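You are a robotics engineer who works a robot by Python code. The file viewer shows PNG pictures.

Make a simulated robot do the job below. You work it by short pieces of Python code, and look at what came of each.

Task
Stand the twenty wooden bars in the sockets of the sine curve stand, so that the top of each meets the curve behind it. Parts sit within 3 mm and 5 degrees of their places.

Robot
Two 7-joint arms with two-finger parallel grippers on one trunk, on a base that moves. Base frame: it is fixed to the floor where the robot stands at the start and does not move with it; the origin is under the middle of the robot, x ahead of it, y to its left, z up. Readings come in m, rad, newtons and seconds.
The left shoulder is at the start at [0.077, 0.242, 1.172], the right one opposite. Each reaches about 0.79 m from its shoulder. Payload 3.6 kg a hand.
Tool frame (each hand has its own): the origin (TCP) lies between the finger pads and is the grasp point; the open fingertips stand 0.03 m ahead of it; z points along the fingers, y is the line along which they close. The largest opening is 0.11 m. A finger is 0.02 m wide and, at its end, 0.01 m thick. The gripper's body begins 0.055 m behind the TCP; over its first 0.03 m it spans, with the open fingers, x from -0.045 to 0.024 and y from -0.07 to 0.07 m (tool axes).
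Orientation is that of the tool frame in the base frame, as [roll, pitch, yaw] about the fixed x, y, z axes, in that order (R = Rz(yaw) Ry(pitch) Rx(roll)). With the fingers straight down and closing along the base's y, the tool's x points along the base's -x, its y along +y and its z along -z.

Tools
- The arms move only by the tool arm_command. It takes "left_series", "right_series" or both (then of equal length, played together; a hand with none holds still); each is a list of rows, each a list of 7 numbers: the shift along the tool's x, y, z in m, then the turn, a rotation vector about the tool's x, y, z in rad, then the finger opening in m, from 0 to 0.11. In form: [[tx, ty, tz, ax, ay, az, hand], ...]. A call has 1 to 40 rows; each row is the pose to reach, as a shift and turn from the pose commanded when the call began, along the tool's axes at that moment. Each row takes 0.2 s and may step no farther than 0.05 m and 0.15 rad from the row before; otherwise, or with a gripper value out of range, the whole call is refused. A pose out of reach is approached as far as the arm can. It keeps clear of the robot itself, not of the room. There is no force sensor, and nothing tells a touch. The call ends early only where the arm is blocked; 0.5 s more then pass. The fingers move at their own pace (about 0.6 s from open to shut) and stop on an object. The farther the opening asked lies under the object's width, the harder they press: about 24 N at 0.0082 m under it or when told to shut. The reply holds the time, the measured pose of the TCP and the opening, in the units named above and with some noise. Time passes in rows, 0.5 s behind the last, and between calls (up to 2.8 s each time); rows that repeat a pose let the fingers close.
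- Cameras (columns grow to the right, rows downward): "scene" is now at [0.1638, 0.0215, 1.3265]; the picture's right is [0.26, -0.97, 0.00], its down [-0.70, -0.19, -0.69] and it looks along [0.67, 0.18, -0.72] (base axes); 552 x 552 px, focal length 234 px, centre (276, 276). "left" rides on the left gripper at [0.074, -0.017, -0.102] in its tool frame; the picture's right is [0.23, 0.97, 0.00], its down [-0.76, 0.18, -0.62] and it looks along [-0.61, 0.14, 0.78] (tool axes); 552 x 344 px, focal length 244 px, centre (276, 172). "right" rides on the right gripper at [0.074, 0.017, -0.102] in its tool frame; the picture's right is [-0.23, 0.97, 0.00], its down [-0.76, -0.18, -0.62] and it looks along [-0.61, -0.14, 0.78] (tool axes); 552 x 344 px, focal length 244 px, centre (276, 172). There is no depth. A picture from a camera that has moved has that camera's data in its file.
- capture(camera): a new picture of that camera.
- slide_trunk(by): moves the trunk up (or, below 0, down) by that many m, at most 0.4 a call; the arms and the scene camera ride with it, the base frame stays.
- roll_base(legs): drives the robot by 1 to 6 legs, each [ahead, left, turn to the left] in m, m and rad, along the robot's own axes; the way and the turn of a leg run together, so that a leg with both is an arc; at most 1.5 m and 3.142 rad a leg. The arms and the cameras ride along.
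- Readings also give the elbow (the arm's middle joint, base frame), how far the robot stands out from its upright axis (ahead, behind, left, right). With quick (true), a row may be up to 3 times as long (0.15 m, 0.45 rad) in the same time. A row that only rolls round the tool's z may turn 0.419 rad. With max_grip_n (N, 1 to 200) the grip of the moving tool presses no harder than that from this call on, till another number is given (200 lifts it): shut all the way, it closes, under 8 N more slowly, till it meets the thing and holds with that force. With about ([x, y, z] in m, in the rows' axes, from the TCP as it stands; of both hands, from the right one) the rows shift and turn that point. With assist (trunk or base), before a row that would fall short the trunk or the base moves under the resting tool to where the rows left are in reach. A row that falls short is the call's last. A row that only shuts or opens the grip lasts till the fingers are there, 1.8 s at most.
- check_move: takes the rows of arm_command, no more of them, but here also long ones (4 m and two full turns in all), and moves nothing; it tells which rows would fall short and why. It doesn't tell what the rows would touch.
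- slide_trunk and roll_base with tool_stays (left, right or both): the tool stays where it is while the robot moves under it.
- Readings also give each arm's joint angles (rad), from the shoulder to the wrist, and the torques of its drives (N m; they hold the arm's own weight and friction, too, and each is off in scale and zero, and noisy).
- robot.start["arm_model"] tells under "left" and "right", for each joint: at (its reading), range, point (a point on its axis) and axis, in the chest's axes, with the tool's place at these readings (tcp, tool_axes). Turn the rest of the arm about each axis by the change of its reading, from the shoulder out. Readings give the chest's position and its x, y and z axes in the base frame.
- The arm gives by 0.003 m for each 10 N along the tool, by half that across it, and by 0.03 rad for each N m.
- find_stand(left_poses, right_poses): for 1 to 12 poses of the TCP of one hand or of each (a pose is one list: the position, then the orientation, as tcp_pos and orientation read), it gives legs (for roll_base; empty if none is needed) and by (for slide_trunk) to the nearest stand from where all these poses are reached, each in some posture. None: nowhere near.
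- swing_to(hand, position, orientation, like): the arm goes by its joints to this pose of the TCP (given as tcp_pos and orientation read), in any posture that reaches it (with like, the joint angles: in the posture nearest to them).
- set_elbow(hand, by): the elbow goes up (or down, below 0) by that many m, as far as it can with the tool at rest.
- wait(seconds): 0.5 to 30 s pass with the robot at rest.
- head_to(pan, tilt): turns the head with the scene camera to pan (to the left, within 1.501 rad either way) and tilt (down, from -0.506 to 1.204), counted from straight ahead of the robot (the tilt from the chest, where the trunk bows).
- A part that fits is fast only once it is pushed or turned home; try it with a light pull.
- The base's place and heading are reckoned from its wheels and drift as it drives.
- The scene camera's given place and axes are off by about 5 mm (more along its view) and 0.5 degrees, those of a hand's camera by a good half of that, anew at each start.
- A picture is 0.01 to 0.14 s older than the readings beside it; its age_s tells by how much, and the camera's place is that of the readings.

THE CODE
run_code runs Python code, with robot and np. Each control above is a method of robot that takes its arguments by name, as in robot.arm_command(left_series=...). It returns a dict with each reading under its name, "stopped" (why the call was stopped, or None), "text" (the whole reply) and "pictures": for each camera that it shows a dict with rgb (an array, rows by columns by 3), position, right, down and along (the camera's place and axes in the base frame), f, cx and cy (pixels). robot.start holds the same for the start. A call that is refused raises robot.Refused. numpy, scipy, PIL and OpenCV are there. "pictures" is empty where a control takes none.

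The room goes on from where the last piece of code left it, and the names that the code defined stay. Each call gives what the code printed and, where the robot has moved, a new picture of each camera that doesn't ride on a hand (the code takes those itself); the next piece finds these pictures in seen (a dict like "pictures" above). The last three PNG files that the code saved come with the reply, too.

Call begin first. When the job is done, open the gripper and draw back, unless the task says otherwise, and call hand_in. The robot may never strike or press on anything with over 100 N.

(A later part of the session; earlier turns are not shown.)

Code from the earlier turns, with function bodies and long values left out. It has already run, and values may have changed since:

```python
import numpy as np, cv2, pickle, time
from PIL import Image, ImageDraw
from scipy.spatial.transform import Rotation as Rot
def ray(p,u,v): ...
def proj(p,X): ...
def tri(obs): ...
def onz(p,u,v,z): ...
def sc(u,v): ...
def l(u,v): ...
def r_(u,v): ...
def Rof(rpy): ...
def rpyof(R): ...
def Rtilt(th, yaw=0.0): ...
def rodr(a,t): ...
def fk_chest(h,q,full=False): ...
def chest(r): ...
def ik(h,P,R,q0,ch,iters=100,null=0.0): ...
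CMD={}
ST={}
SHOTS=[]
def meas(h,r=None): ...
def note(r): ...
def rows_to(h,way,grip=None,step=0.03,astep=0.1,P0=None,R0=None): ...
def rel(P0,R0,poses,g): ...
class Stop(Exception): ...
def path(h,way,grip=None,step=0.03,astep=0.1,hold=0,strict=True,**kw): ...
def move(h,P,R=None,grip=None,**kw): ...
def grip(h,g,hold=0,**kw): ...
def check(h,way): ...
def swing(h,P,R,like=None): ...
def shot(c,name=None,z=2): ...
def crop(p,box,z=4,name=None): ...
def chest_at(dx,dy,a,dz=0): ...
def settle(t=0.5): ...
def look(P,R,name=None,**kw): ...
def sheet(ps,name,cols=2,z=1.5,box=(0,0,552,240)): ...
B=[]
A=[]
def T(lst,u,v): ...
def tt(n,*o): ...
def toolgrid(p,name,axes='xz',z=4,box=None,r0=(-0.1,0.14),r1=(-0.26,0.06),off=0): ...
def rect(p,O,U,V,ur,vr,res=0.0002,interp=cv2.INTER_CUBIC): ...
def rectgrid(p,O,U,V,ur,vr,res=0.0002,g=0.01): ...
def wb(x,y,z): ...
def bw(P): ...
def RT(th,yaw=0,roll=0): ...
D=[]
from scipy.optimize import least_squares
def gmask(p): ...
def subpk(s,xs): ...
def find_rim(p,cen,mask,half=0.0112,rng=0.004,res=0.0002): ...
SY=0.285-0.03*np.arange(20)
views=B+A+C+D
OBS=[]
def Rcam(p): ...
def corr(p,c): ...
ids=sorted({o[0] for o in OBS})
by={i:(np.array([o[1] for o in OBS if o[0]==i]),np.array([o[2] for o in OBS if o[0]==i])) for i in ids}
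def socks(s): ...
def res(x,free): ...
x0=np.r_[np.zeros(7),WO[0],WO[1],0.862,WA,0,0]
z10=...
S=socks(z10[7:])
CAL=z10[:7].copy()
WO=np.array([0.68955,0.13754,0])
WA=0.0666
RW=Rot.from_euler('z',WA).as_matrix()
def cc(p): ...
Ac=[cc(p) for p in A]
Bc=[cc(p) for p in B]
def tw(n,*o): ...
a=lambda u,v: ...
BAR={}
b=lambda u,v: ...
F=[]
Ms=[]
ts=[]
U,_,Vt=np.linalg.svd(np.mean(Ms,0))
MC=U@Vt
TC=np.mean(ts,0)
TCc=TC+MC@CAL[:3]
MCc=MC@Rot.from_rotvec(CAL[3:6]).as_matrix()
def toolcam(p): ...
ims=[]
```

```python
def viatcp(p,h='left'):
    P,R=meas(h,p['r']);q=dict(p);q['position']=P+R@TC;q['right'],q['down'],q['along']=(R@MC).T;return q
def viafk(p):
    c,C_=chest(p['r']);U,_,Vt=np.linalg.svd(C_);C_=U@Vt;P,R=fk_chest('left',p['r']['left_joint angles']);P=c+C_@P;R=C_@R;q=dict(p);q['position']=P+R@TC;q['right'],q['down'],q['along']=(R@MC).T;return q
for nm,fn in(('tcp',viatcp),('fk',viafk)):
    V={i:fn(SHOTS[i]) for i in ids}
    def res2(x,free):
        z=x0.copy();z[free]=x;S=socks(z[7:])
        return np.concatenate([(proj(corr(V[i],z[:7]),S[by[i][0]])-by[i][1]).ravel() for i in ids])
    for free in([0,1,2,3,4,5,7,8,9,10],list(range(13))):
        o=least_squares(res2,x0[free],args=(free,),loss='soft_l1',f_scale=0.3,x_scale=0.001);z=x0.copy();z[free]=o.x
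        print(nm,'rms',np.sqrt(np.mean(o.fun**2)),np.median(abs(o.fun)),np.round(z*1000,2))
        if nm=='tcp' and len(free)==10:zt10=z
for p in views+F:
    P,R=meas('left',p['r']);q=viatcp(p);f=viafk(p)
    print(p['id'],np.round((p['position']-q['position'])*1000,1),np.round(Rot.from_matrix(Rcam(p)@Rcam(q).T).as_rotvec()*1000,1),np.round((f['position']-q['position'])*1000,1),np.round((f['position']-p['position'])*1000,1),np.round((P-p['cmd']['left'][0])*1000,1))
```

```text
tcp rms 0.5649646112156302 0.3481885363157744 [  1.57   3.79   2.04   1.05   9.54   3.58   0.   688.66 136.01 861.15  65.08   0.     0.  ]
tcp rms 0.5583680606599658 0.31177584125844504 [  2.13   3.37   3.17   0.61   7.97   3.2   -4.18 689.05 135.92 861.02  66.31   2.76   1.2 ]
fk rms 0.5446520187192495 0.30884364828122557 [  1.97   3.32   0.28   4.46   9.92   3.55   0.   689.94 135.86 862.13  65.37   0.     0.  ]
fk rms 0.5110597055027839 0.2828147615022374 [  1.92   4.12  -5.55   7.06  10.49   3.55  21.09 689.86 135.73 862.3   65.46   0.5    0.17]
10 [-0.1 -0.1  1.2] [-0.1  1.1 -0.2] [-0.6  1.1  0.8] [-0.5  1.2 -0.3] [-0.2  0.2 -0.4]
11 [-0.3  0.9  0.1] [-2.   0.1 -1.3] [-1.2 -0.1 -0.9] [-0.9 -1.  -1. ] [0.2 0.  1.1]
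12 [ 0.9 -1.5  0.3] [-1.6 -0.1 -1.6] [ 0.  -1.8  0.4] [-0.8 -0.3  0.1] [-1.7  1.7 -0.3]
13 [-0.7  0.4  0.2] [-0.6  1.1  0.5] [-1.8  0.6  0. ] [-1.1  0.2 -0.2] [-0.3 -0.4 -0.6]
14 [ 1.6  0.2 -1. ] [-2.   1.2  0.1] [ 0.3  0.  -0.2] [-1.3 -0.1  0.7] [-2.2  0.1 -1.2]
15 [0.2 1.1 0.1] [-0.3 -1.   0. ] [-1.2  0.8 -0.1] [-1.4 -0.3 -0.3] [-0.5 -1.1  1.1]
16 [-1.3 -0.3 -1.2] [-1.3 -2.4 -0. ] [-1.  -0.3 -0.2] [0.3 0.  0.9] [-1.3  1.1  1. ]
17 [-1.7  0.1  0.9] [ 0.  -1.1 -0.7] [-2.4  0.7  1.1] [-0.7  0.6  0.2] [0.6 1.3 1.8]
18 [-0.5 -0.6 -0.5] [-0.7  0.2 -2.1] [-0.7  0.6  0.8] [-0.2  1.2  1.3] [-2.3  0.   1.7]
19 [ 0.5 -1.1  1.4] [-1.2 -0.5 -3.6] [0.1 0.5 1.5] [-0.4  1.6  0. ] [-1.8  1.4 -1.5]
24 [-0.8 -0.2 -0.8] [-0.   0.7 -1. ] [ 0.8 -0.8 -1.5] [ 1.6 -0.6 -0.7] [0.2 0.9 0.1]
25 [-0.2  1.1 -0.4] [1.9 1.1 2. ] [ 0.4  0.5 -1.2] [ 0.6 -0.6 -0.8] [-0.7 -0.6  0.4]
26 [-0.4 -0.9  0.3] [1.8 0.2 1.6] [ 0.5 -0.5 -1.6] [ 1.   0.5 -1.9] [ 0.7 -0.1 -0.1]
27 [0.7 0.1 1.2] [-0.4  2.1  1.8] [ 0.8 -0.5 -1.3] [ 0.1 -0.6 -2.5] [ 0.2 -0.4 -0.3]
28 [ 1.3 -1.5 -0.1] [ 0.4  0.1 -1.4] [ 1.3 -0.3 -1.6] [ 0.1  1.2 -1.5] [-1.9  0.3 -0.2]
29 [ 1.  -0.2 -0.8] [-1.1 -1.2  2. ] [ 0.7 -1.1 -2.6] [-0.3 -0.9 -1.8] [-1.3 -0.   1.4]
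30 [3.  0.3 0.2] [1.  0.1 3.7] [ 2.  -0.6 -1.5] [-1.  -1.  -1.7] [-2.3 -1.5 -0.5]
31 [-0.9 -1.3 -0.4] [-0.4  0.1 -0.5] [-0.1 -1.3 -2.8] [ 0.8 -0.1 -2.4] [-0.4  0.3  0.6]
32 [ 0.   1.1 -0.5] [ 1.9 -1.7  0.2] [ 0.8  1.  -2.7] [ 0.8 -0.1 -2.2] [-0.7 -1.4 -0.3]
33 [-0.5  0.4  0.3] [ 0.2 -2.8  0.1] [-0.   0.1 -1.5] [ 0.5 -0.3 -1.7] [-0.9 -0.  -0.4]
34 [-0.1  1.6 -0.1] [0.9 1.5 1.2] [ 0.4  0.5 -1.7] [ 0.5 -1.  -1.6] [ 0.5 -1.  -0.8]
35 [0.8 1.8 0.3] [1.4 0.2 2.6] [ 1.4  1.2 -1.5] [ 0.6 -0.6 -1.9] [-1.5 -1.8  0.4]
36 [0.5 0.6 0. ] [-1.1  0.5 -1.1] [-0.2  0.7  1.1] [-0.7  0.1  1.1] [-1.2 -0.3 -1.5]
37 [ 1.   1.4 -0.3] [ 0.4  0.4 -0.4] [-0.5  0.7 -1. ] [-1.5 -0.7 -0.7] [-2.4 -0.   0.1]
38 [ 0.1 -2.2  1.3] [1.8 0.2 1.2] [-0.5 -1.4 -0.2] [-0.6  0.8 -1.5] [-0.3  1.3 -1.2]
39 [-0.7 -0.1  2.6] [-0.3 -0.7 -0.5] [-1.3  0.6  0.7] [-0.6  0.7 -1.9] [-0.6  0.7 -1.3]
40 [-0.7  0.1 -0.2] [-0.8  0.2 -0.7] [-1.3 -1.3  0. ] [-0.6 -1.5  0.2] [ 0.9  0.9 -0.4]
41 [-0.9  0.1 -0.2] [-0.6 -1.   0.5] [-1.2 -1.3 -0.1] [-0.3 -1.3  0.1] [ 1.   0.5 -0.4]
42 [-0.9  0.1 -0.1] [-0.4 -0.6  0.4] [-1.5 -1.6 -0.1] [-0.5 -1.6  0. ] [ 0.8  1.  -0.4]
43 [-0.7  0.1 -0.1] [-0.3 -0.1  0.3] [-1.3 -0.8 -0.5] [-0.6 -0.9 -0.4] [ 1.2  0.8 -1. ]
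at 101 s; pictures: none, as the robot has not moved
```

```python
def viacmd(p):
    P,R=p['cmd']['left'];q=dict(p);q['position']=P+R@TC;q['right'],q['down'],q['along']=(R@MC).T;return q
def blend(qs,w):
    w=np.array(w,float)/sum(w);q=dict(qs[0])
    for k in('position','right','down','along'):q[k]=sum(wi*np.array(x[k]) for wi,x in zip(w,qs))
    q['right'],q['down'],q['along']=Rcam(q).T;return q
for w in((0,0,1,0),(1,1,0,0),(1,0,1,0),(1,1,1,0),(2,1,1,1),(2,1,0,1)):
    V={i:blend([SHOTS[i],viatcp(SHOTS[i]),viacmd(SHOTS[i]),viafk(SHOTS[i])],w) for i in ids}
    free=[0,1,2,3,4,5,7,8,9,10]
    o=least_squares(res2,x0[free],args=(free,),loss='soft_l1',f_scale=0.3,x_scale=0.001);z=x0.copy();z[free]=o.x
    print(w,'rms %.3f %.3f'%(np.sqrt(np.mean(o.fun**2)),np.median(abs(o.fun))),np.round(z*1000,2))
print([ (SHOTS[i]['age_s']) for i in ids])
```

```text
(0, 0, 1, 0) rms 0.654 0.364 [  0.92  -0.1    1.47  -3.97   3.83  -1.87   0.   691.25 139.15 862.07  70.26   0.     0.  ]
(1, 1, 0, 0) rms 0.255 0.165 [  1.38   2.58   0.87   0.52   9.29   2.68   0.   689.29 136.73 862.49  65.82   0.     0.  ]
(1, 0, 1, 0) rms 0.441 0.250 [  1.     1.26   0.33  -1.38   6.38   0.     0.   690.18 138.31 862.98  67.93   0.     0.  ]
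(1, 1, 1, 0) rms 0.301 0.196 [  0.97   1.95   0.94  -0.6    8.19   1.35   0.   689.79 137.53 862.44  67.03   0.     0.  ]
(2, 1, 1, 1) rms 0.275 0.178 [  1.17   2.29   0.5    0.73   8.82   2.03   0.   689.72 137.16 862.7   66.54   0.     0.  ]
(2, 1, 0, 1) rms 0.246 0.160 [  1.37   2.62   0.33   1.53   9.74   2.92   0.   689.5  136.66 862.81  65.82   0.     0.  ]
[0.035, 0.046, 0.04, 0.035, 0.029, 0.042, 0.02, 0.038, 0.016, 0.027, 0.021, 0.015, 0.038, 0.032, 0.044, 0.022, 0.034, 0.044, 0.038, 0.015, 0.026, 0.019, 0.045]
at 101 s; pictures: none, as the robot has not moved
```

```python
WB=(2,1.5,1)
V={i:blend([SHOTS[i],viatcp(SHOTS[i]),viafk(SHOTS[i])],WB) for i in ids}
free=[0,1,2,3,4,5,7,8,9,10]
o=least_squares(res2,x0[free],args=(free,),loss='soft_l1',f_scale=0.3,x_scale=0.001);z=x0.copy();z[free]=o.x;print(np.sqrt(np.mean(o.fun**2)),z*1000)
CAL=z[:7].copy();WO=np.array([z[7],z[8],0]);WA=z[10];ZR=z[9];RW=Rot.from_euler('z',WA).as_matrix()
TCc=TC+MC@CAL[:3];MCc=MC@Rot.from_rotvec(CAL[3:6]).as_matrix();print(TCc)
def cc(p): return corr(blend([p,viatcp(p),viafk(p)],WB),CAL)
def toolof(q):
    R=Rcam(q)@MCc.T;return q['position']-R@TCc,R
Ac=[cc(p) for p in A]
BAR={}
PIX=dict(purple1=[(1025,452),(414,860)],yellow1=[(97,445),(1133,489),(485,888)],teal1=[(187,451),(1219,494),(567,895)],teal2=[(903,56),(285,467),(1299,508),(638,906)],
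  red1=[(1001,65),(374,476),(1383,517),(716,913)],black1=[(101,72),(1114,112),(446,511),(1423,543)],red2=[(168,54),(1197,100),(539,504),(1525,540)],purple2=[(267,67),(1286,112),(618,514),(1596,549)],
  black2=[(361,116),(1340,150),(643,542)],yellow2=[(441,120),(1417,155),(718,548)],
  pink1=[(64,551),(1087,585),(432,976)],white1=[(1167,601),(488,988)],pink2=[(884,177),(1243,602)],orange1=[(32,152),(346,572),(1315,597)],white2=[(82,179),(395,597),(660,1007)],
  orange2=[(1150,220),(457,607),(702,1013)],blue1=[(1216,230),(514,615),(1464,636)],blue2=[(319,213),(1279,238),(1513,642)],green2=[(387,215),(645,626),(1589,647)])
for n,o in PIX.items(): BAR[n]=tw(n,*[a(*x) for x in o])
BAR['green1']=bw(onz(*a(356,970),0.8815));print(BAR['green1'])
ZG=0.020;TH=55
def gp(G,R=None):
    R=RT(TH) if R is None else R
    return wb(*G)-R@[0,0,ZG],R
def box_lines(c,R,w,L):
    # c: top centre ; R columns: x,y,up
    h=w/2;t=[c+R@[a,b,0] for a,b in((h,h),(h,-h),(-h,-h),(-h,h))];b=[x-R[:,2]*L for x in t]
    return [(t[i],t[(i+1)%4]) for i in range(4)]+[(t[i],b[i]) for i in range(4)]+[(b[i],b[(i+1)%4]) for i in range(4)]
def overlay(q,lines,box,z=6,col=(255,0,0,150)):
    im=crop(q,box,z);dr=ImageDraw.Draw(im,'RGBA')
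    for a_,b_ in lines: dr.line([tuple((proj(q,a_)-box[:2])*z),tuple((proj(q,b_)-box[:2])*z)],fill=col)
    return im
b0=BAR['black1']
move('left',*gp([b0[0],b0[1],1.02]),grip=0.04)
move('left',*gp([b0[0],b0[1],b0[2]+0.025]),step=0.02);settle();p=shot('left','left.png')
overlay(cc(p),box_lines(wb(*b0),RW,0.014,0.103),(200,110,350,230),8).save('z.png')
```

```text
0.23206499361649052 [  1.3829   2.5846   0.5688   1.1532   9.7182   2.9602   0.     689.4632 136.5979 862.6147  65.7509   0.       0.    ]
[ 0.073  -0.015  -0.1035]
purple1 [-153.8  247.7  952.4] 0.6
yellow1 [-154.   189.6  925.9] 0.7
teal1 [-154.2  131.5  938.7] 0.8
teal2 [-154.2   73.7  938.5] 0.8
red1 [-154.6   15.7  948.3] 0.9
black1 [-154.   -42.7  911.2] 0.3
red2 [-154.5 -100.6  948.3] 0.5
purple2 [-154.5 -158.6  953.4] 0.7
black2 [-153.  -216.7  910.1] 0.4
yellow2 [-153.8 -274.7  925.1] 0.5
pink1 [-219.1  217.3  895.7] 0.6
white1 [-220.3  160.   867. ] 0.3
pink2 [-219.3  100.8  897.4] 0.4
orange1 [-200.2   28.6  858.6] 0.6
white2 [-218.8  -14.4  866.7] 0.7
orange2 [-219.2  -72.1  857.4] 0.5
blue1 [-220.2 -128.7  857.4] 0.2
blue2 [-219.6 -188.4  853.7] 0.8
green2 [-219.7 -245.8  881.6] 0.4
[-0.219   0.2762  0.8815]
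at 104 s; pictures: scene, left.png, z.png
```

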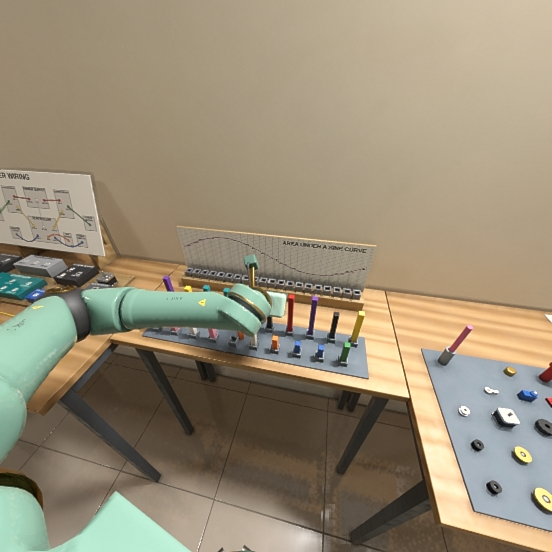

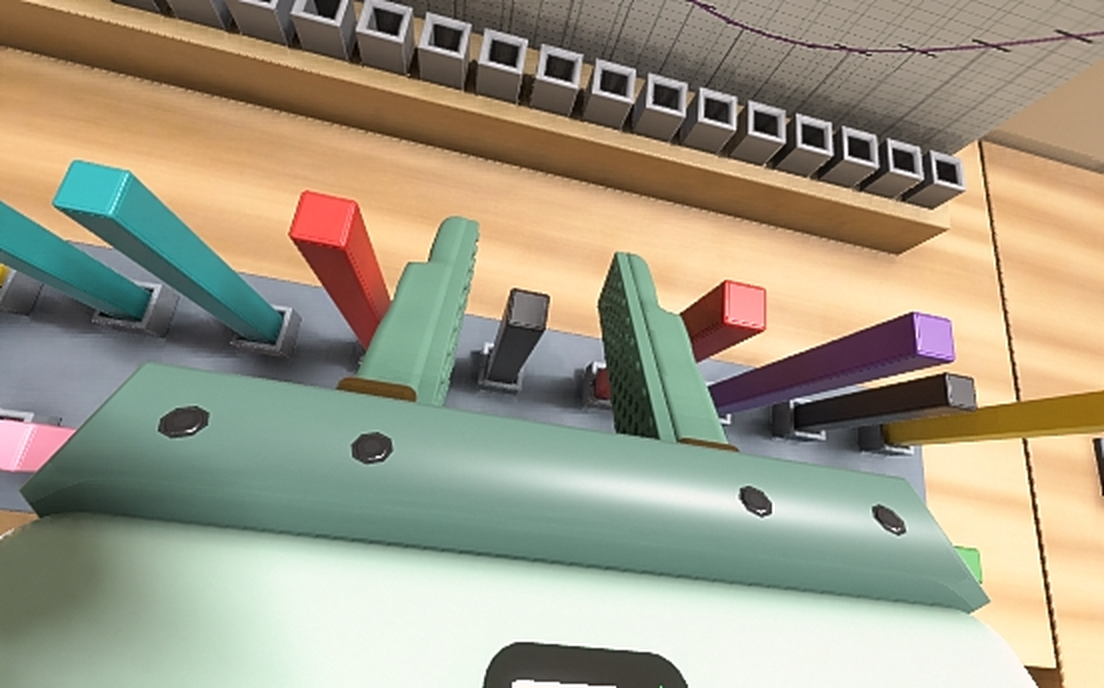

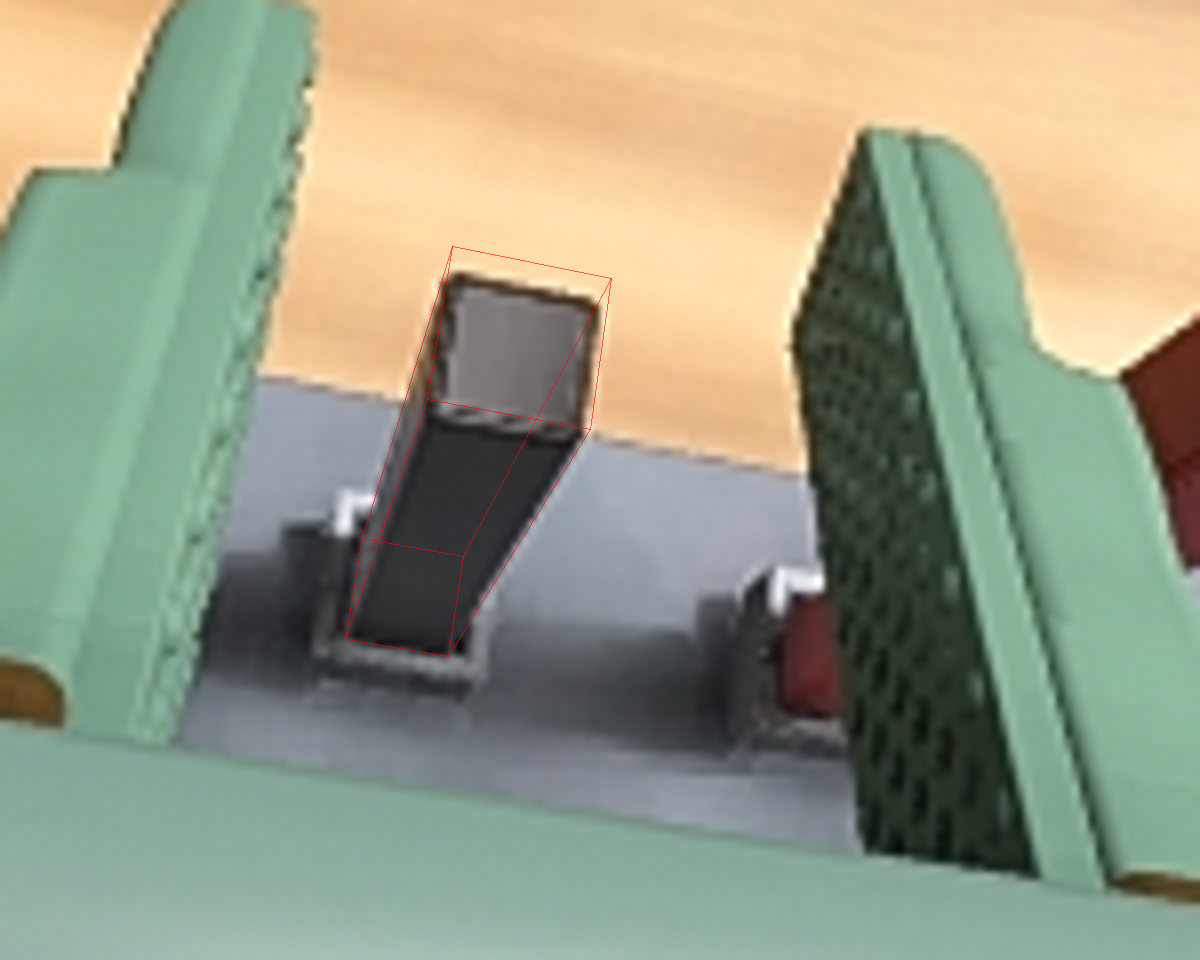

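```python
from scipy.spatial import ConvexHull
YOFF=0.0005
def fmask(p,dil=3):
    q=toolcam(p);g=p['r']['left_gripper_width'];m=np.zeros((344,552),np.uint8)
    for s in(-1,1):
        for z0,z1,t in((0.003,0.030,0.0108),(-0.055,0.004,0.0155)):
            V_=np.array([[x,YOFF+s*(g/2+y),z] for x in(-0.0097,0.0097) for y in(0,t) for z in(z0,z1)])
            uv=proj(q,V_)-0.5;cv2.fillConvexPoly(m,np.round(uv[ConvexHull(uv).vertices]*16).astype(np.int32),1,shift=4)
    cv2.fillPoly(m,[np.array([(0,250),(8,243),(72,181),(452,237),(497,300),(552,344),(0,344)])],1)
    return cv2.dilate(m,np.ones((dil,dil),np.uint8))
def barverts(w,L,bv=0.0008):
    h=w/2;V_=[]
    for sx in(-1,1):
        for sy in(-1,1):
            for z,sz in((0,-1),(-L,1)):
                V_+=[[sx*(h-bv),sy*(h-bv),z],[sx*h,sy*(h-bv),z+sz*bv],[sx*(h-bv),sy*h,z+sz*bv]]
    return np.array(V_)
def sil_samples(q,c,R,w,L,zmin,sp=1.5,bv=0.0008):
    V_=barverts(w,L,bv);uv=proj(q,c+V_@R.T);hv=ConvexHull(uv).vertices;S=[];N=[];cen=uv[hv].mean(0)
    for i,j in zip(hv,np.roll(hv,-1)):
        d=uv[j]-uv[i];l=np.linalg.norm(d)
        if l<4:continue
        n=np.array([d[1],-d[0]])/l
        if n@(uv[i]-cen)<0:n=-n
        zi,zj=[((c+R@V_[k])-q['position'])@q['along'] for k in(i,j)]
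        for t in np.arange(1.5,l-1.5,sp)/l:
            s=t*zi/(t*zi+(1-t)*zj);X=V_[i]+(V_[j]-V_[i])*s
            if X[2]>=-zmin:S.append(X);N.append(n)
    return np.array(S),np.array(N)
def samp(img,uv):
    uv=(uv-0.5).astype(np.float32);return cv2.remap(img,uv[...,0],uv[...,1],cv2.INTER_CUBIC,borderMode=cv2.BORDER_REPLICATE)
def inmask(mask,uv):
    u=np.round(uv[...,0]-.5).astype(int);v=np.round(uv[...,1]-.5).astype(int);H,W_=mask.shape
    bad=(u<2)|(v<2)|(u>=W_-2)|(v>=H-2)
    return bad|(mask[np.clip(v,0,H-1),np.clip(u,0,W_-1)]>0)
def edge_meas(img,uv,N,rng):
    ts=np.arange(-rng,rng+0.01,0.25);P=uv[:,None]+ts[None,:,None]*N[:,None]
    g=np.linalg.norm(samp(img,P+0.6*N[:,None])-samp(img,P-0.6*N[:,None]),axis=-1)
    i=g.argmax(1);ok=(i>0)&(i<len(ts)-1);i=np.clip(i,1,len(ts)-2);r=np.arange(len(i))
    a_,b_,c_=g[r,i-1],g[r,i],g[r,i+1];d=ts[i]+0.125*(a_-c_)/np.minimum(a_-2*b_+c_,-1e-6)
    return d,b_*ok
BW=0.014
def fitbar(q,c0,L,zvis,mask,R0=None,free=(0,1),coarse=0.003,w=None,sig=None,bv=0.0008,its=(2,1.5,1.25)):
    # params: dx dy dz (RW axes) yaw rollx pitchy dw
    R0=RW if R0 is None else R0;w=w or BW;img=cv2.GaussianBlur(q['rgb'].astype(np.float32),(0,0),0.5);x=np.zeros(7);free=list(free)
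    def pose(x): return c0+RW@x[:3],RW@Rot.from_rotvec([x[4],x[5],x[3]]).as_matrix()@RW.T@R0
    if coarse:
        S,N=sil_samples(q,c0,R0,w,L,zvis,bv=bv);best=-1;ok=~inmask(mask,proj(q,c0+S@R0.T));S=S[ok];N=N[ok]
        wt=np.where(S[:,2]>-0.002,3,1)
        for dx in np.arange(-coarse,coarse+1e-6,0.0004):
            for dy in np.arange(-coarse,coarse+1e-6,0.0004):
                uv=proj(q,c0+RW@[dx,dy,0]+S@R0.T)[None]
                s=(wt*np.sqrt(np.linalg.norm(samp(img,uv+0.7*N)-samp(img,uv-0.7*N),axis=-1))*~inmask(mask,uv)).sum()
                if s>best:best=s;x[:2]=dx,dy
    for rng_ in its:
        c,R=pose(x);S,N=sil_samples(q,c,R,w+x[6],L,zvis,bv=bv);uv=proj(q,c+S@R.T);d,st=edge_meas(img,uv,N,rng_)
        ok=(st>12)&~inmask(mask,uv)&~inmask(mask,uv+2*N);S,N,tg,st=S[ok],N[ok],(uv+d[:,None]*N)[ok],st[ok];w0=w+x[6]
        wt=np.minimum(st/50,1)
        def rs(y):
            z=x.copy();z[free]=y;c,R=pose(z);S2=S*[(w+z[6])/w0,(w+z[6])/w0,1]
            r=wt*((proj(q,c+S2@R.T)-tg)*N).sum(1)
            return r if sig is None else np.r_[r,0.3*y/np.array(sig)]
        o=least_squares(rs,x[free],loss='cauchy',f_scale=0.3,x_scale=0.001);x[free]=o.x
    c,R=pose(x);return dict(c=c,R=R,x=x,n=len(S),mad=np.median(np.abs(o.fun)),tg=tg,w=w+x[6],L=L,q=q,bv=bv)
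def showfit(f,box=None,z=6):
    q=f['q'];uv=proj(q,f['c']+barverts(f['w'],f['L'],f['bv'])@f['R'].T)
    if box is None:
        m=(uv.min(0)+uv.max(0))/2;box=(int(m[0]-45),int(m[1]-50),int(m[0]+45),int(m[1]+50))
    im=crop(q,box,z);dr=ImageDraw.Draw(im,'RGBA');h=(uv[ConvexHull(uv).vertices]-box[:2])*z
    dr.line([tuple(x) for x in h]+[tuple(h[0])],fill=(0,255,255,170))
    for t in (f['tg']-box[:2])*z: dr.ellipse([t[0]-1,t[1]-1,t[0]+1,t[1]+1],fill=(255,0,0))
    return np.array(im)
ZM=0.8085
q=cc(p);m=fmask(p);ims=[]
for n in('black1','red1','teal2'):
    b=BAR[n];L=b[2]-ZM
    for free in((0,1),(0,1,3,6)):
        f=fitbar(q,wb(*b),L,L-0.02,m,free=free);print(n,np.round(f['x']*1000,2),f['n'],round(f['mad'],2))
    ims.append(showfit(f))
Image.fromarray(np.hstack(ims)).save('z.png')
```

```text
black1 [-1.82  0.44  0.    0.    0.    0.    0.  ] 58 0.2
black1 [ -1.75   0.39   0.   -12.43   0.     0.    -0.23] 58 0.09
red1 [-1.48 -0.1   0.    0.    0.    0.    0.  ] 102 0.38
red1 [-1.34 -0.01  0.   -7.9   0.    0.   -0.37] 101 0.15
teal2 [-1.62  0.33  0.    0.    0.    0.    0.  ] 170 0.33
teal2 [-1.57  0.46  0.   -2.21  0.    0.   -0.29] 170 0.11
at 104 s; pictures: z.png
```

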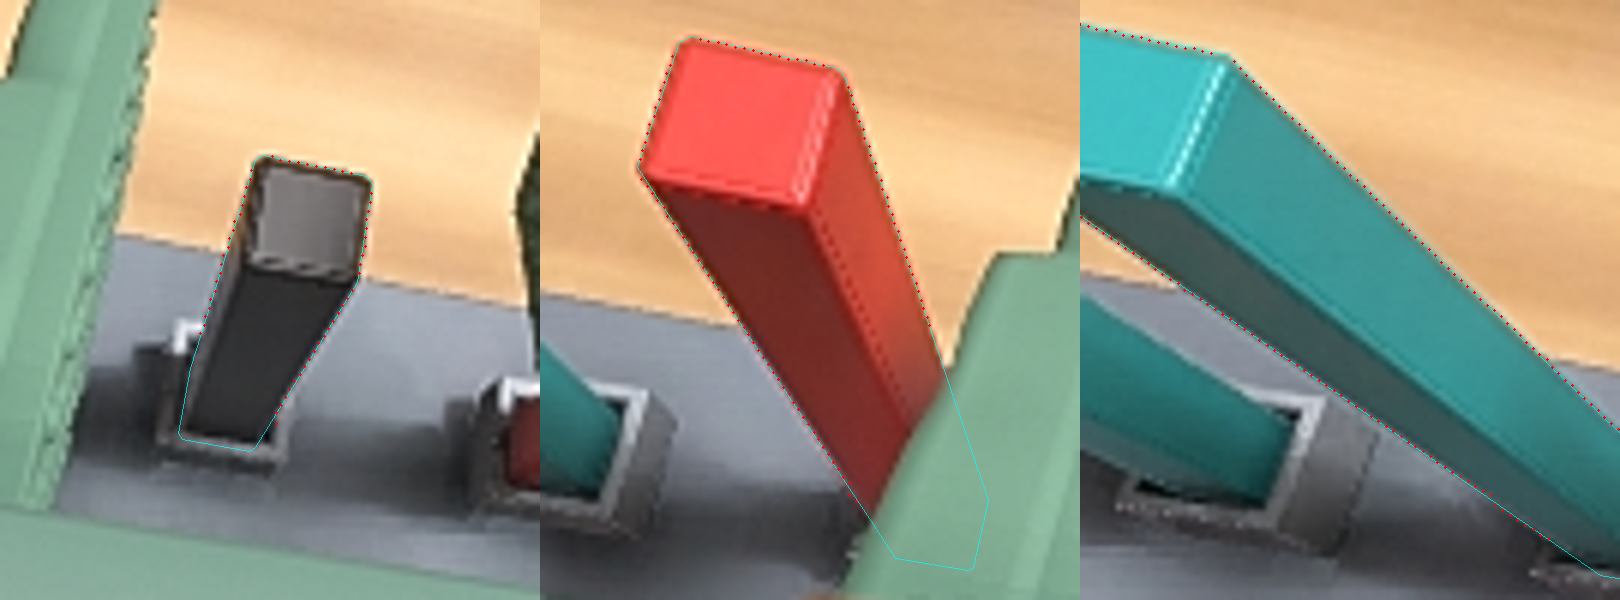

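```python
BW=0.0138
def lshot():
    p=shot('left');return p,cc(p)
def align_pick(n,depth,R=None,tol=(0.0007,0.0004,0.001),maxit=4,Rb=None,verbose=True):
    R=RT(TH) if R is None else R
    b=BAR[n];L=b[2]-ZM
    for it in range(maxit):
        p,q=lshot();f=fitbar(q,wb(*b),L,min(L-0.02,0.06),fmask(p),R0=Rb)
        Pt,Rt=toolof(q);G=Pt+Rt@[0,YOFF,ZG]
        e=(f['c']-[0,0,depth]-G)@RW;er=Rot.from_matrix(R@Rt.T).as_rotvec()
        if verbose:print(n,'bar',np.round(bw(f['c'])*1000,1),'err',np.round(e*1000,2),'rot',np.round(er@RW*1000,1),f['n'],round(f['mad'],2))
        if (np.abs(e)<tol).all() and np.abs(er).max()<0.006 or it==maxit-1:break
        if np.abs(e).max()>0.006: print('large error');raise Stop()
        P0,R0=CMD['left'];G0=P0+R0@[0,0,ZG]
        R1=Rot.from_rotvec(0.7*er).as_matrix()@R0 if np.abs(er).max()>0.003 else R0
        move('left',G0+0.85*RW@e-R1@[0,0,ZG],R1);settle()
    return f,e
BAR['black1'][:2]+=[-0.0018,0.0004];b0=BAR['black1']
move('left',*gp([b0[0],b0[1],b0[2]-0.012]),step=0.012);settle()
f,e=align_pick('black1',0.012)
Image.fromarray(showfit(f,(200,100,350,220),7)).save('z.png')
```

```text
black1 bar [-155.2  -42.8  911.2] err [ 0.65 -0.54  0.76] rot [ 1.  -4.4 -0.4] 71 0.12
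black1 bar [-154.9  -42.6  911.2] err [ 0.06 -0.32  0.78] rot [-1.2  3.8  0.3] 72 0.14
at 106 s; pictures: scene, z.png
```

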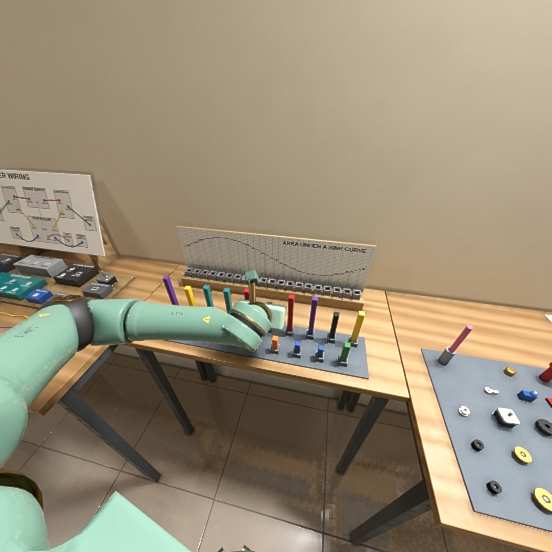

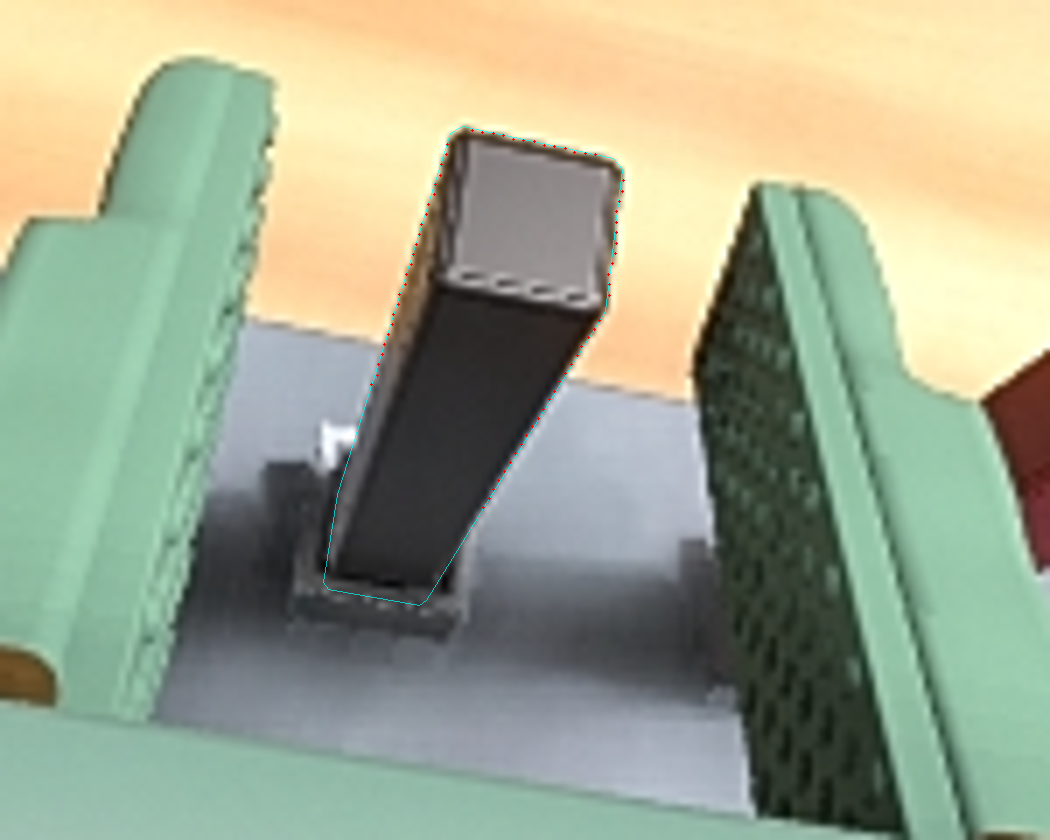

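```python
def bar_in_tool(f):
    Pt,Rt=toolof(f['q']);return Rt.T@(f['c']-Pt),Rt.T@f['R']
HELD=dict(n='black1',L=BAR['black1'][2]-ZM);HELD['c'],HELD['R']=bar_in_tool(f);print(HELD)
grip('left',0.019,hold=1);grip('left',0.0,hold=2);print(ST['r']['left_gripper_width'],meas('left')[0]-CMD['left'][0])
p1,q1=lshot()
P0,R0=CMD['left']
path('left',[(P0+[0,0,0.02],None,0.005),(P0+[0,0,0.04],None,0.01)]);settle();print(ST['r']['left_gripper_width'])
p2,q2=lshot()
ims=[]
for p in(p1,p2):
    ims.append(np.array(overlay(toolcam(p),box_lines(HELD['c'],HELD['R'],0.014,HELD['L']),(225,105,325,215),8)))
Image.fromarray(np.hstack(ims)).save('z.png')
```

```text
{'n': 'black1', 'L': np.float64(0.10266488872608359), 'c': array([0.0105, 0.0008, 0.0128]), 'R': array([[ 0.5704, -0.0012,  0.8214],
       [-0.0003, -1.    , -0.0012],
       [ 0.8214,  0.0005, -0.5704]])}
0.013 [ 0.0001  0.0009 -0.0008]
0.013
at 110 s; pictures: scene, z.png
```

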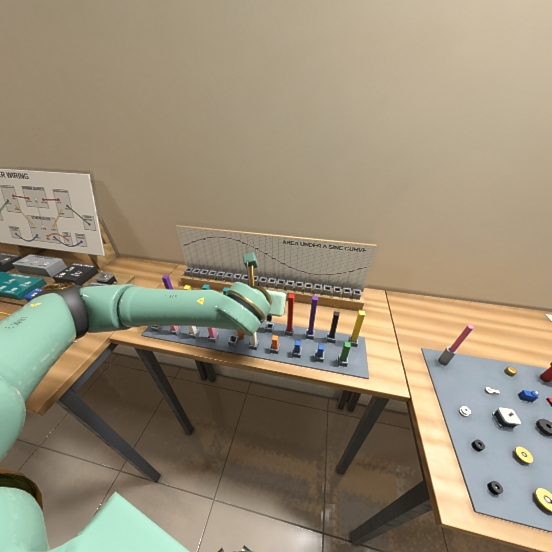

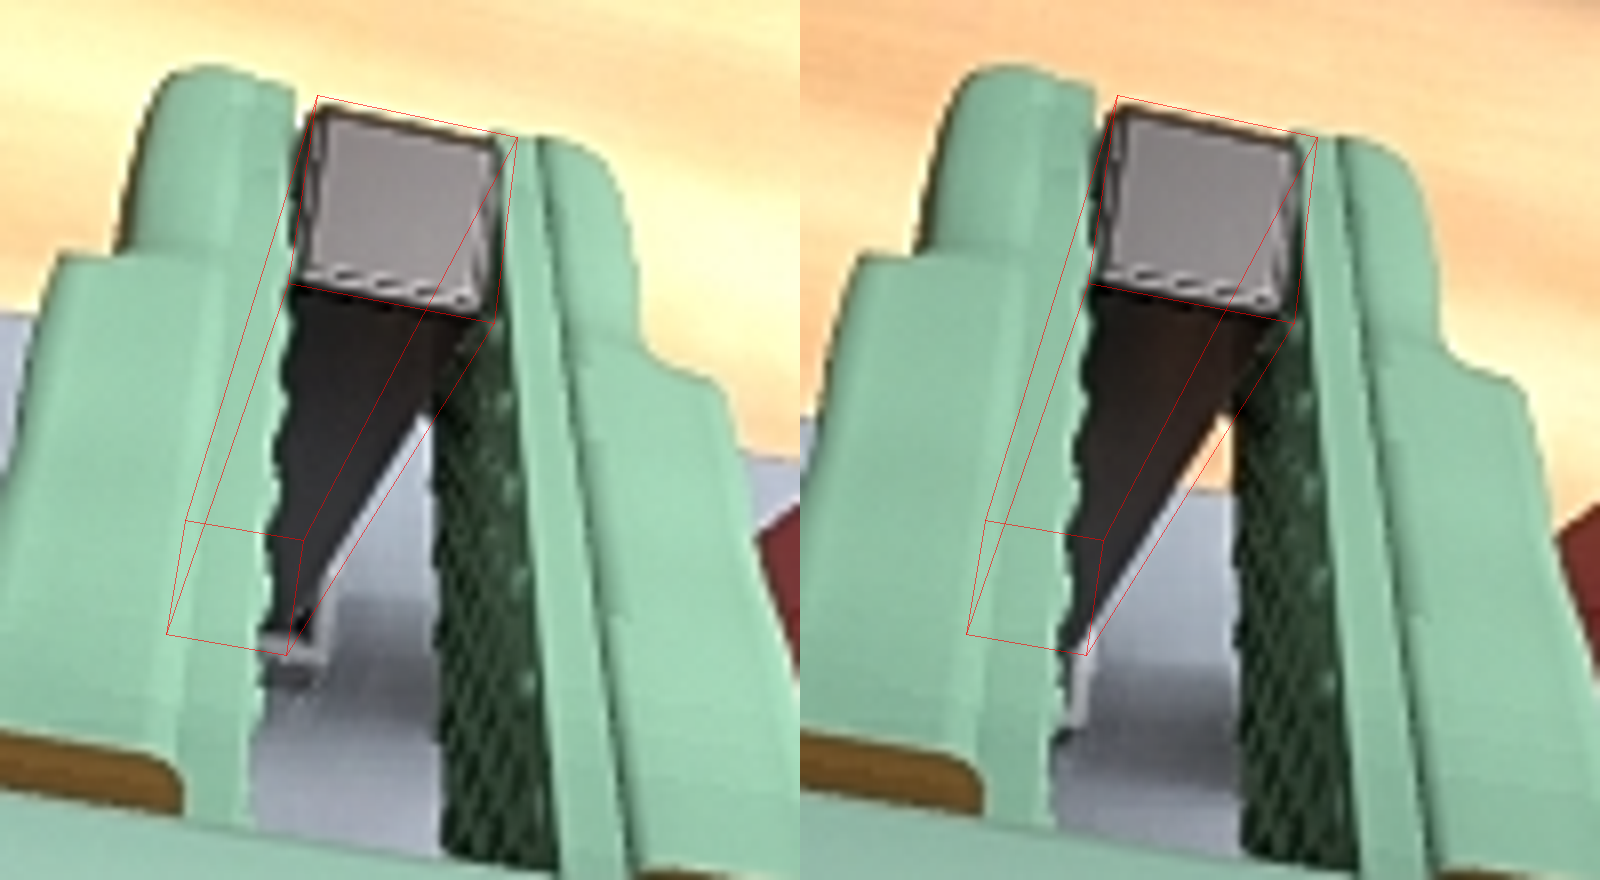

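```python
P0,R0=CMD['left']
move('left',[P0[0],P0[1],1.14],RT(TH))
RS=Rtilt(55,-62);PS=np.array([0.42,0.05,1.28])-RS@[0,0,ZG]
t=check('left',[(PS,RS)]);print(t)
if 'every' in t:
    move('left',PS,RS,step=0.04,astep=0.13);settle();print(ST['r']['left_joint angles'])
    ps=shot('scene');pl,ql=lshot();Pt,Rt=toolof(ql)
    uv=proj(ps,Pt);print(uv)
    box=(int(uv[0]-110),int(uv[1]-110),int(uv[0]+50),int(uv[1]+130))
    overlay(ps,box_lines(Pt+Rt@HELD['c'],Rt@HELD['R'],0.014,HELD['L']),box,5).save('z.png')
```

```text
every row is in reach
[1.642, 0.998, -0.578, 2.037, 2.344, -1.745, -2.405]
[243.6116 148.2326]
at 116 s; pictures: scene, z.png
```

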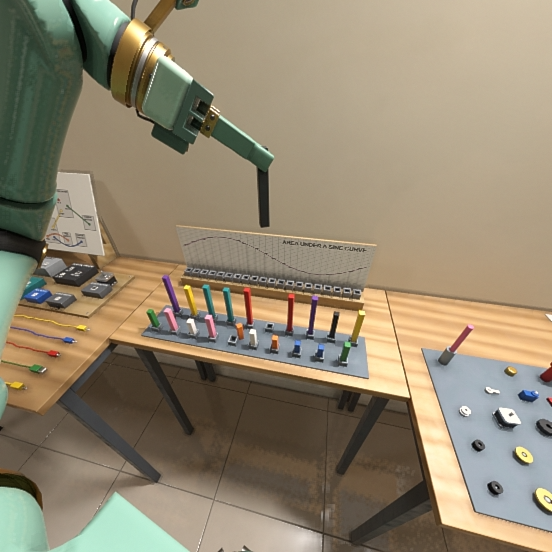

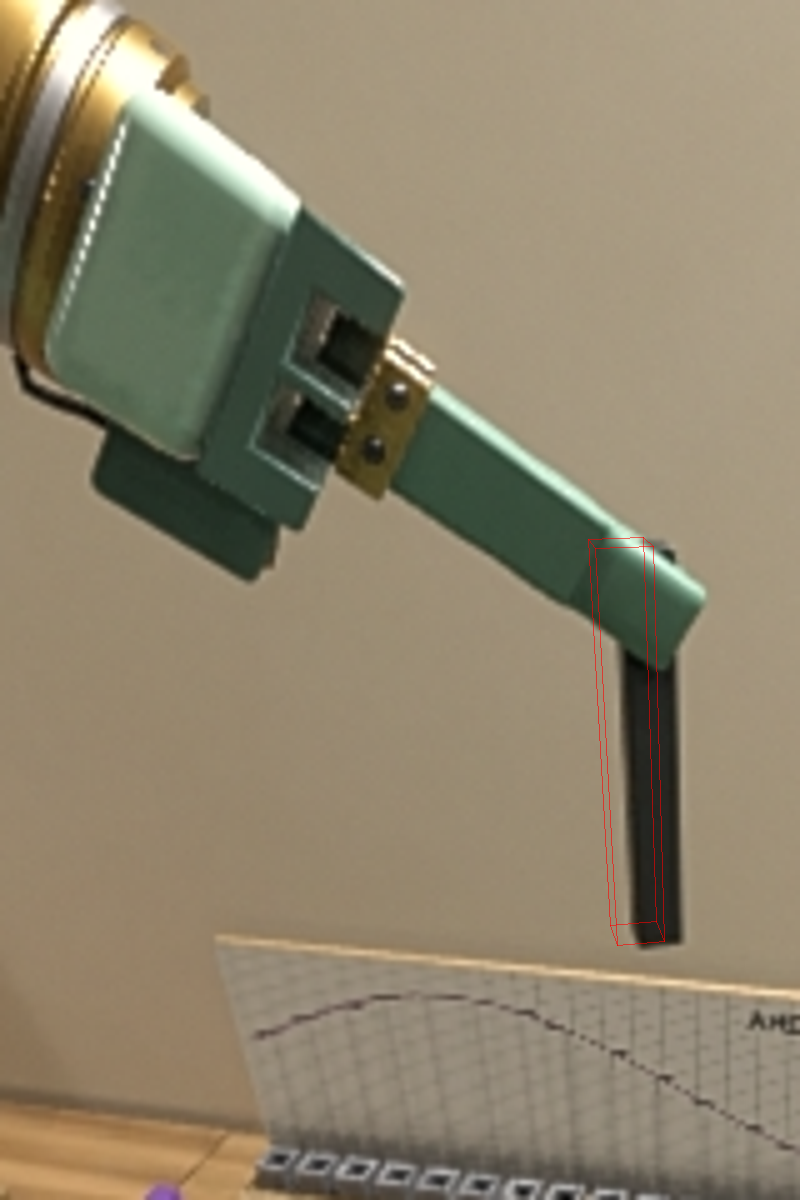

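```python
SC=[(ps,ql)]
for G,yaw,th in(([0.44,-0.06,1.28],-70,55),([0.40,-0.05,1.22],-70,45),([0.46,0.16,1.30],-50,55),([0.52,0.05,1.24],-45,65),([0.44,0.05,1.34],-62,65),([0.42,0.05,1.28],-62,55)):
    R=Rtilt(th,yaw);P=np.array(G)-R@[0,0,ZG];t=check('left',[(P,R)])
    if 'every' not in t: print(t);continue
    move('left',P,R,step=0.04,astep=0.13);settle();SC.append((shot('scene'),lshot()[1]))
ims=[];FT=[]
for s,q in SC:
    Pt,Rt=toolof(q);print(s['position'],s['along'],s['right'],s['r']['chest position'])
    c=Pt+Rt@HELD['c'];uv=proj(s,c);box=(int(uv[0]-40),int(uv[1]-20),int(uv[0]+40),int(uv[1]+110))
    ims.append(np.array(overlay(s,box_lines(c,Rt@HELD['R'],0.014,HELD['L']),box,3)))
Image.fromarray(np.hstack(ims)).save('z.png')
```

```text
[ 0.1149 -0.0595  1.3399] [ 0.7667  0.2137 -0.6054] [ 0.2683 -0.9633 -0.0002] [0.0026, -0.0805, 1.1749]
[ 0.1148 -0.0595  1.3399] [ 0.7667  0.2137 -0.6054] [ 0.2683 -0.9633 -0.0002] [0.0026, -0.0805, 1.175]
[ 0.1148 -0.0596  1.3399] [ 0.7667  0.2137 -0.6054] [ 0.2683 -0.9633 -0.0002] [0.0026, -0.0805, 1.175]
[ 0.1148 -0.0595  1.3399] [ 0.7667  0.2137 -0.6054] [ 0.2683 -0.9633 -0.0001] [0.0026, -0.0804, 1.175]
[ 0.1144 -0.0594  1.3408] [ 0.7668  0.2136 -0.6053] [ 0.2683 -0.9633 -0.0001] [0.0014, -0.0803, 1.176]
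[ 0.1145 -0.0595  1.3407] [ 0.7667  0.2137 -0.6054] [ 0.2683 -0.9633 -0.0002] [0.0015, -0.0803, 1.176]
[ 0.1145 -0.0595  1.3408] [ 0.7667  0.2137 -0.6054] [ 0.2683 -0.9633 -0.0002] [0.0015, -0.0803, 1.176]
at 127 s; pictures: scene, z.png
```

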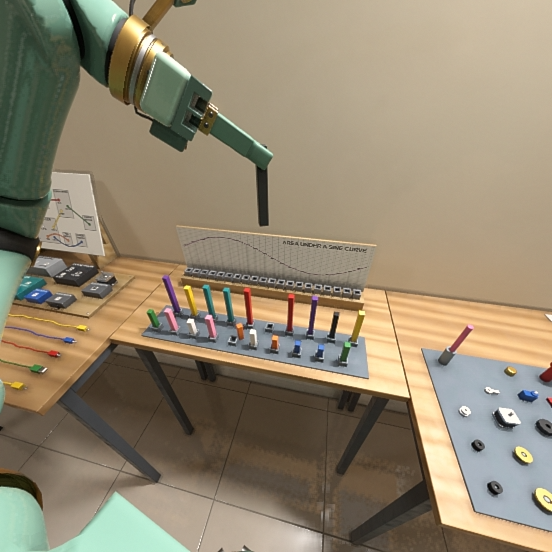

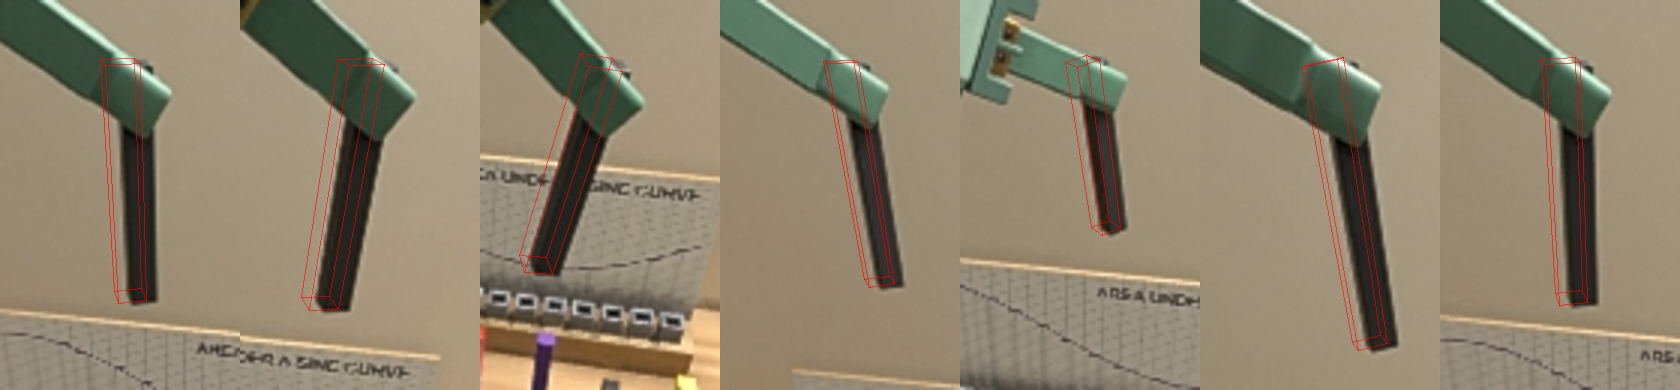

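```python
LEN={c:0.095+0.05*np.sin(np.radians(a_)) for c,a_ in dict(purple=81,red=63,teal=45,yellow=27,black=9,pink=-9,green=-27,white=-45,orange=-63,blue=-81).items()}
col=lambda n:n[:-1]
def multi(n,pics,free=(0,1,2),R0=None,coarse=0.003,maxd=0.2):
    b=BAR[n];L=LEN[col(n)];D_=[];R0=RW if R0 is None else R0
    for p in pics:
        q=cc(p);uv=proj(q,wb(*b));m=fmask(p)
        if inmask(m,uv[None])[0] or np.linalg.norm((q['position']-wb(*b))[:2])>maxd:continue
        f=fitbar(q,wb(*b),L,min(0.03,L-0.02),m,R0=R0,coarse=coarse)
        S,N=sil_samples(q,f['c'],f['R'],BW,L,min(0.04,L-0.02));uv=proj(q,f['c']+S@f['R'].T);d,st=edge_meas(cv2.GaussianBlur(q['rgb'].astype(np.float32),(0,0),0.5),uv,N,1.5)
        ok=(st>15)&~inmask(m,uv);D_.append((q,S[ok],N[ok],(uv+d[:,None]*N)[ok]))
    def rs(y):
        x=np.zeros(4);x[list(free)]=y;R=Rot.from_euler('z',x[3]).as_matrix()@R0
        return np.concatenate([((proj(q,wb(*(b+x[:3]))+S@R.T)-tg)*N).sum(1) for q,S,N,tg in D_])
    o=least_squares(rs,np.zeros(len(free)),loss='cauchy',f_scale=0.3,x_scale=0.001);x=np.zeros(4);x[list(free)]=o.x
    return b+x[:3],x[3],len(D_),np.median(abs(o.fun))
pics=A+[SHOTS[44]]
print([p['id'] for p in pics],SHOTS[44]['cam'])
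for n in BAR:
    if n=='orange1':continue
    b,_,k,mad=multi(n,pics,maxd=0.25);print(n,np.round(b*1000,1),k,round(mad,2),'floor',round((b[2]-LEN[col(n)])*1000,1))
```

```text
[15, 16, 17, 18, 19, 44] left
purple1 [-154.9  247.3  952.5] 2 0.15 floor 808.1
yellow1 [-155.   188.9  926.9] 3 0.17 floor 809.2
teal1 [-155.2  131.1  939.9] 3 0.21 floor 809.6
teal2 [-156.1   73.4  939.3] 5 0.38 floor 809.0
red1 [-156.    15.6  948.5] 4 0.29 floor 809.0
black1 [-154.8  -42.6  911.3] 5 0.32 floor 808.4
red2 [-154.7 -100.6  947.9] 4 0.32 floor 808.3
purple2 [-155.6 -159.   952.6] 4 0.37 floor 808.2
black2 [-155.6 -216.9  911.2] 3 0.26 floor 808.3
yellow2 [-155.  -274.7  927.1] 2 0.2 floor 809.4
pink1 [-220.   216.9  896.6] 3 0.17 floor 809.4
white1 [-219.9  158.9  868.3] 2 0.19 floor 808.6
pink2 [-220.5  100.9  897.6] 2 0.15 floor 810.4
white2 [-219.6  -15.2  868.8] 2 0.17 floor 809.1
orange2 [-220.2  -72.6  859.9] 2 0.15 floor 809.5
blue1 [-219.9 -131.8  849.8] 2 0.24 floor 804.2
blue2 [-219.7 -189.2  848.2] 2 0.19 floor 802.6
green2 [-218.4 -247.1  870.6] 1 0.14 floor 798.3
green1 [-220.6  275.3  887.1] 1 0.16 floor 814.8
at 127 s; pictures: none, as the robot has not moved
```

```python
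ZM=0.8088
for i,n in enumerate('purple1 yellow1 teal1 teal2 red1 black1 red2 purple2 black2 yellow2'.split()):BAR[n]=np.array([-0.1552,0.2472-0.058*i,ZM+LEN[col(n)]])
for i,n in enumerate('green1 pink1 white1 pink2 - white2 orange2 blue1 blue2 green2'.split()):
    if n!='-':BAR[n]=np.array([-0.220,0.275-0.058*i,ZM+LEN[col(n)]])
BAR['orange1'][2]=ZM+LEN['orange']
HELD['c'][1]=0.0004;HELD['L']=LEN['black']
def blur(p):return cv2.GaussianBlur(p['rgb'].astype(np.float32),(0,0),0.5)
def heldpose(q,H,x):
    # x: pitch about the grasp point, dL, dh, dv
    Pt,Rt=toolof(q);Ry=Rot.from_euler('y',x[0]).as_matrix();G=np.array([0,H['c'][1],ZG])
    c=G+Ry@(H['c']-G)+H['R']@[x[2],0,x[3]];return Pt+Rt@c,Rt@Ry@H['R']
def shift2d(s,c,R,L,zr,rng=8):
    S,N=sil_samples(s,c,R,BW,L,1,sp=1);k=(S[:,2]<zr[0])&(S[:,2]>zr[1]);S,N=S[k],N[k];uv=proj(s,c+S@R.T);img=blur(s);best=(-1,0,0)
    wt=np.where((S[:,2]>-0.002)|(S[:,2]<-L+0.002),4,1)
    for du in np.arange(-rng,rng+.1,0.5):
        for dv in np.arange(-4,4.1,0.5):
            u=(uv+[du,dv])[None];sc_=(wt*np.sqrt(np.linalg.norm(samp(img,u+0.7*N)-samp(img,u-0.7*N),axis=-1))).sum()
            if sc_>best[0]:best=(sc_,du,dv)
    return np.array(best[1:])
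pts=[]
for s,q in SC:
    c,R=heldpose(q,HELD,np.zeros(4));d=shift2d(s,c,R,HELD['L'],(-0.03,-1));X=c-R[:,2]*0.08;pts.append((s,X,proj(s,X)+d));print(d)
s=SC[0][0];mats='purple1 yellow1 teal1 teal2 red1 red2 purple2 black2 yellow2 pink1 pink2 green1 green2'.split()
for n in mats:
    L=LEN[col(n)];d=shift2d(s,wb(*BAR[n]),RW,L,(1,-L+0.025),5);X=wb(*BAR[n]);pts.append((s,X,proj(s,X)+d));print(n,d)
o=least_squares(lambda c:np.concatenate([proj(corr(s,c),X)-uv for s,X,uv in pts]),np.zeros(6),loss='soft_l1',f_scale=0.5,x_scale=0.001);print(o.x,np.abs(o.fun).mean())
y=np.r_[o.x,np.zeros(4)]
for rng_ in(2,1.5,1.25):
    E=[]
    for s,q in SC:
        s2=corr(s,y[:6]);img=blur(s);c,R=heldpose(q,HELD,y[6:]);L=HELD['L']+y[7]
        S,N=sil_samples(s2,c,R,BW,L,1,sp=1);k=S[:,2]<-0.032;S,N=S[k],N[k];uv=proj(s2,c+S@R.T);d,st=edge_meas(img,uv,N,rng_);ok=st>15
        S=S.copy();E.append((s,q,S[ok],N[ok],(uv+d[:,None]*N)[ok],L))
    for s,q in(SC[0],SC[-1]):
        s2=corr(s,y[:6]);img=blur(s)
        for n in mats:
            L=LEN[col(n)];S,N=sil_samples(s2,wb(*BAR[n]),RW,BW,L,L-0.025,sp=1);X=wb(*BAR[n])+S@RW.T;uv=proj(s2,X);d,st=edge_meas(img,uv,N,rng_);ok=st>15
            E.append((s,None,X[ok],N[ok],(uv+d[:,None]*N)[ok],L))
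    def rs(y):
        out=[]
        for s,q,S,N,tg,L in E:
            if q is not None:
                c,R=heldpose(q,HELD,y[6:]);X=c+(S*[1,1,(HELD['L']+y[7])/L])@R.T
            else:X=S
            out.append(((proj(corr(s,y[:6]),X)-tg)*N).sum(1))
        return np.r_[np.concatenate(out),y[8]/0.0001,y[9]/0.0001]
    o=least_squares(rs,y,loss='soft_l1',f_scale=0.4,x_scale=0.001);y=o.x;print(np.round(y*1000,2),np.median(abs(o.fun)))
SCAL=y[:6].copy()
```

```text
[4.  0.5]
[4.5 1. ]
[3. 1.]
[4. 1.]
[3.  0.5]
[4.5 1. ]
[4. 1.]
purple1 [ 2.5 -0.5]
yellow1 [ 2.5 -0.5]
teal1 [2.5 0. ]
teal2 [2.5 0. ]
red1 [2.5 3.5]
red2 [2. 4.]
purple2 [2. 4.]
black2 [2.  0.5]
yellow2 [1. 4.]
pink1 [ 2.5 -0.5]
pink2 [ 2.5 -0.5]
green1 [3. 0.]
green2 [1. 4.]
[ 0.0001  0.0037 -0.      0.0133 -0.0107 -0.0191] 0.617369988076652
[-2.75 -1.87 -0.86 -1.25 -5.95 -6.92  0.88 -0.2  -0.04  0.  ] 0.25492256929184576
[-3.74 -1.08 -0.45 -2.46 -4.16 -3.24  0.74  1.25 -0.01  0.  ] 0.23236406551818503
[-3.88 -1.   -0.41 -2.6  -3.96 -2.93  0.13  1.4  -0.02 -0.  ] 0.23152581901037161
at 127 s; pictures: none, as the robot has not moved
```

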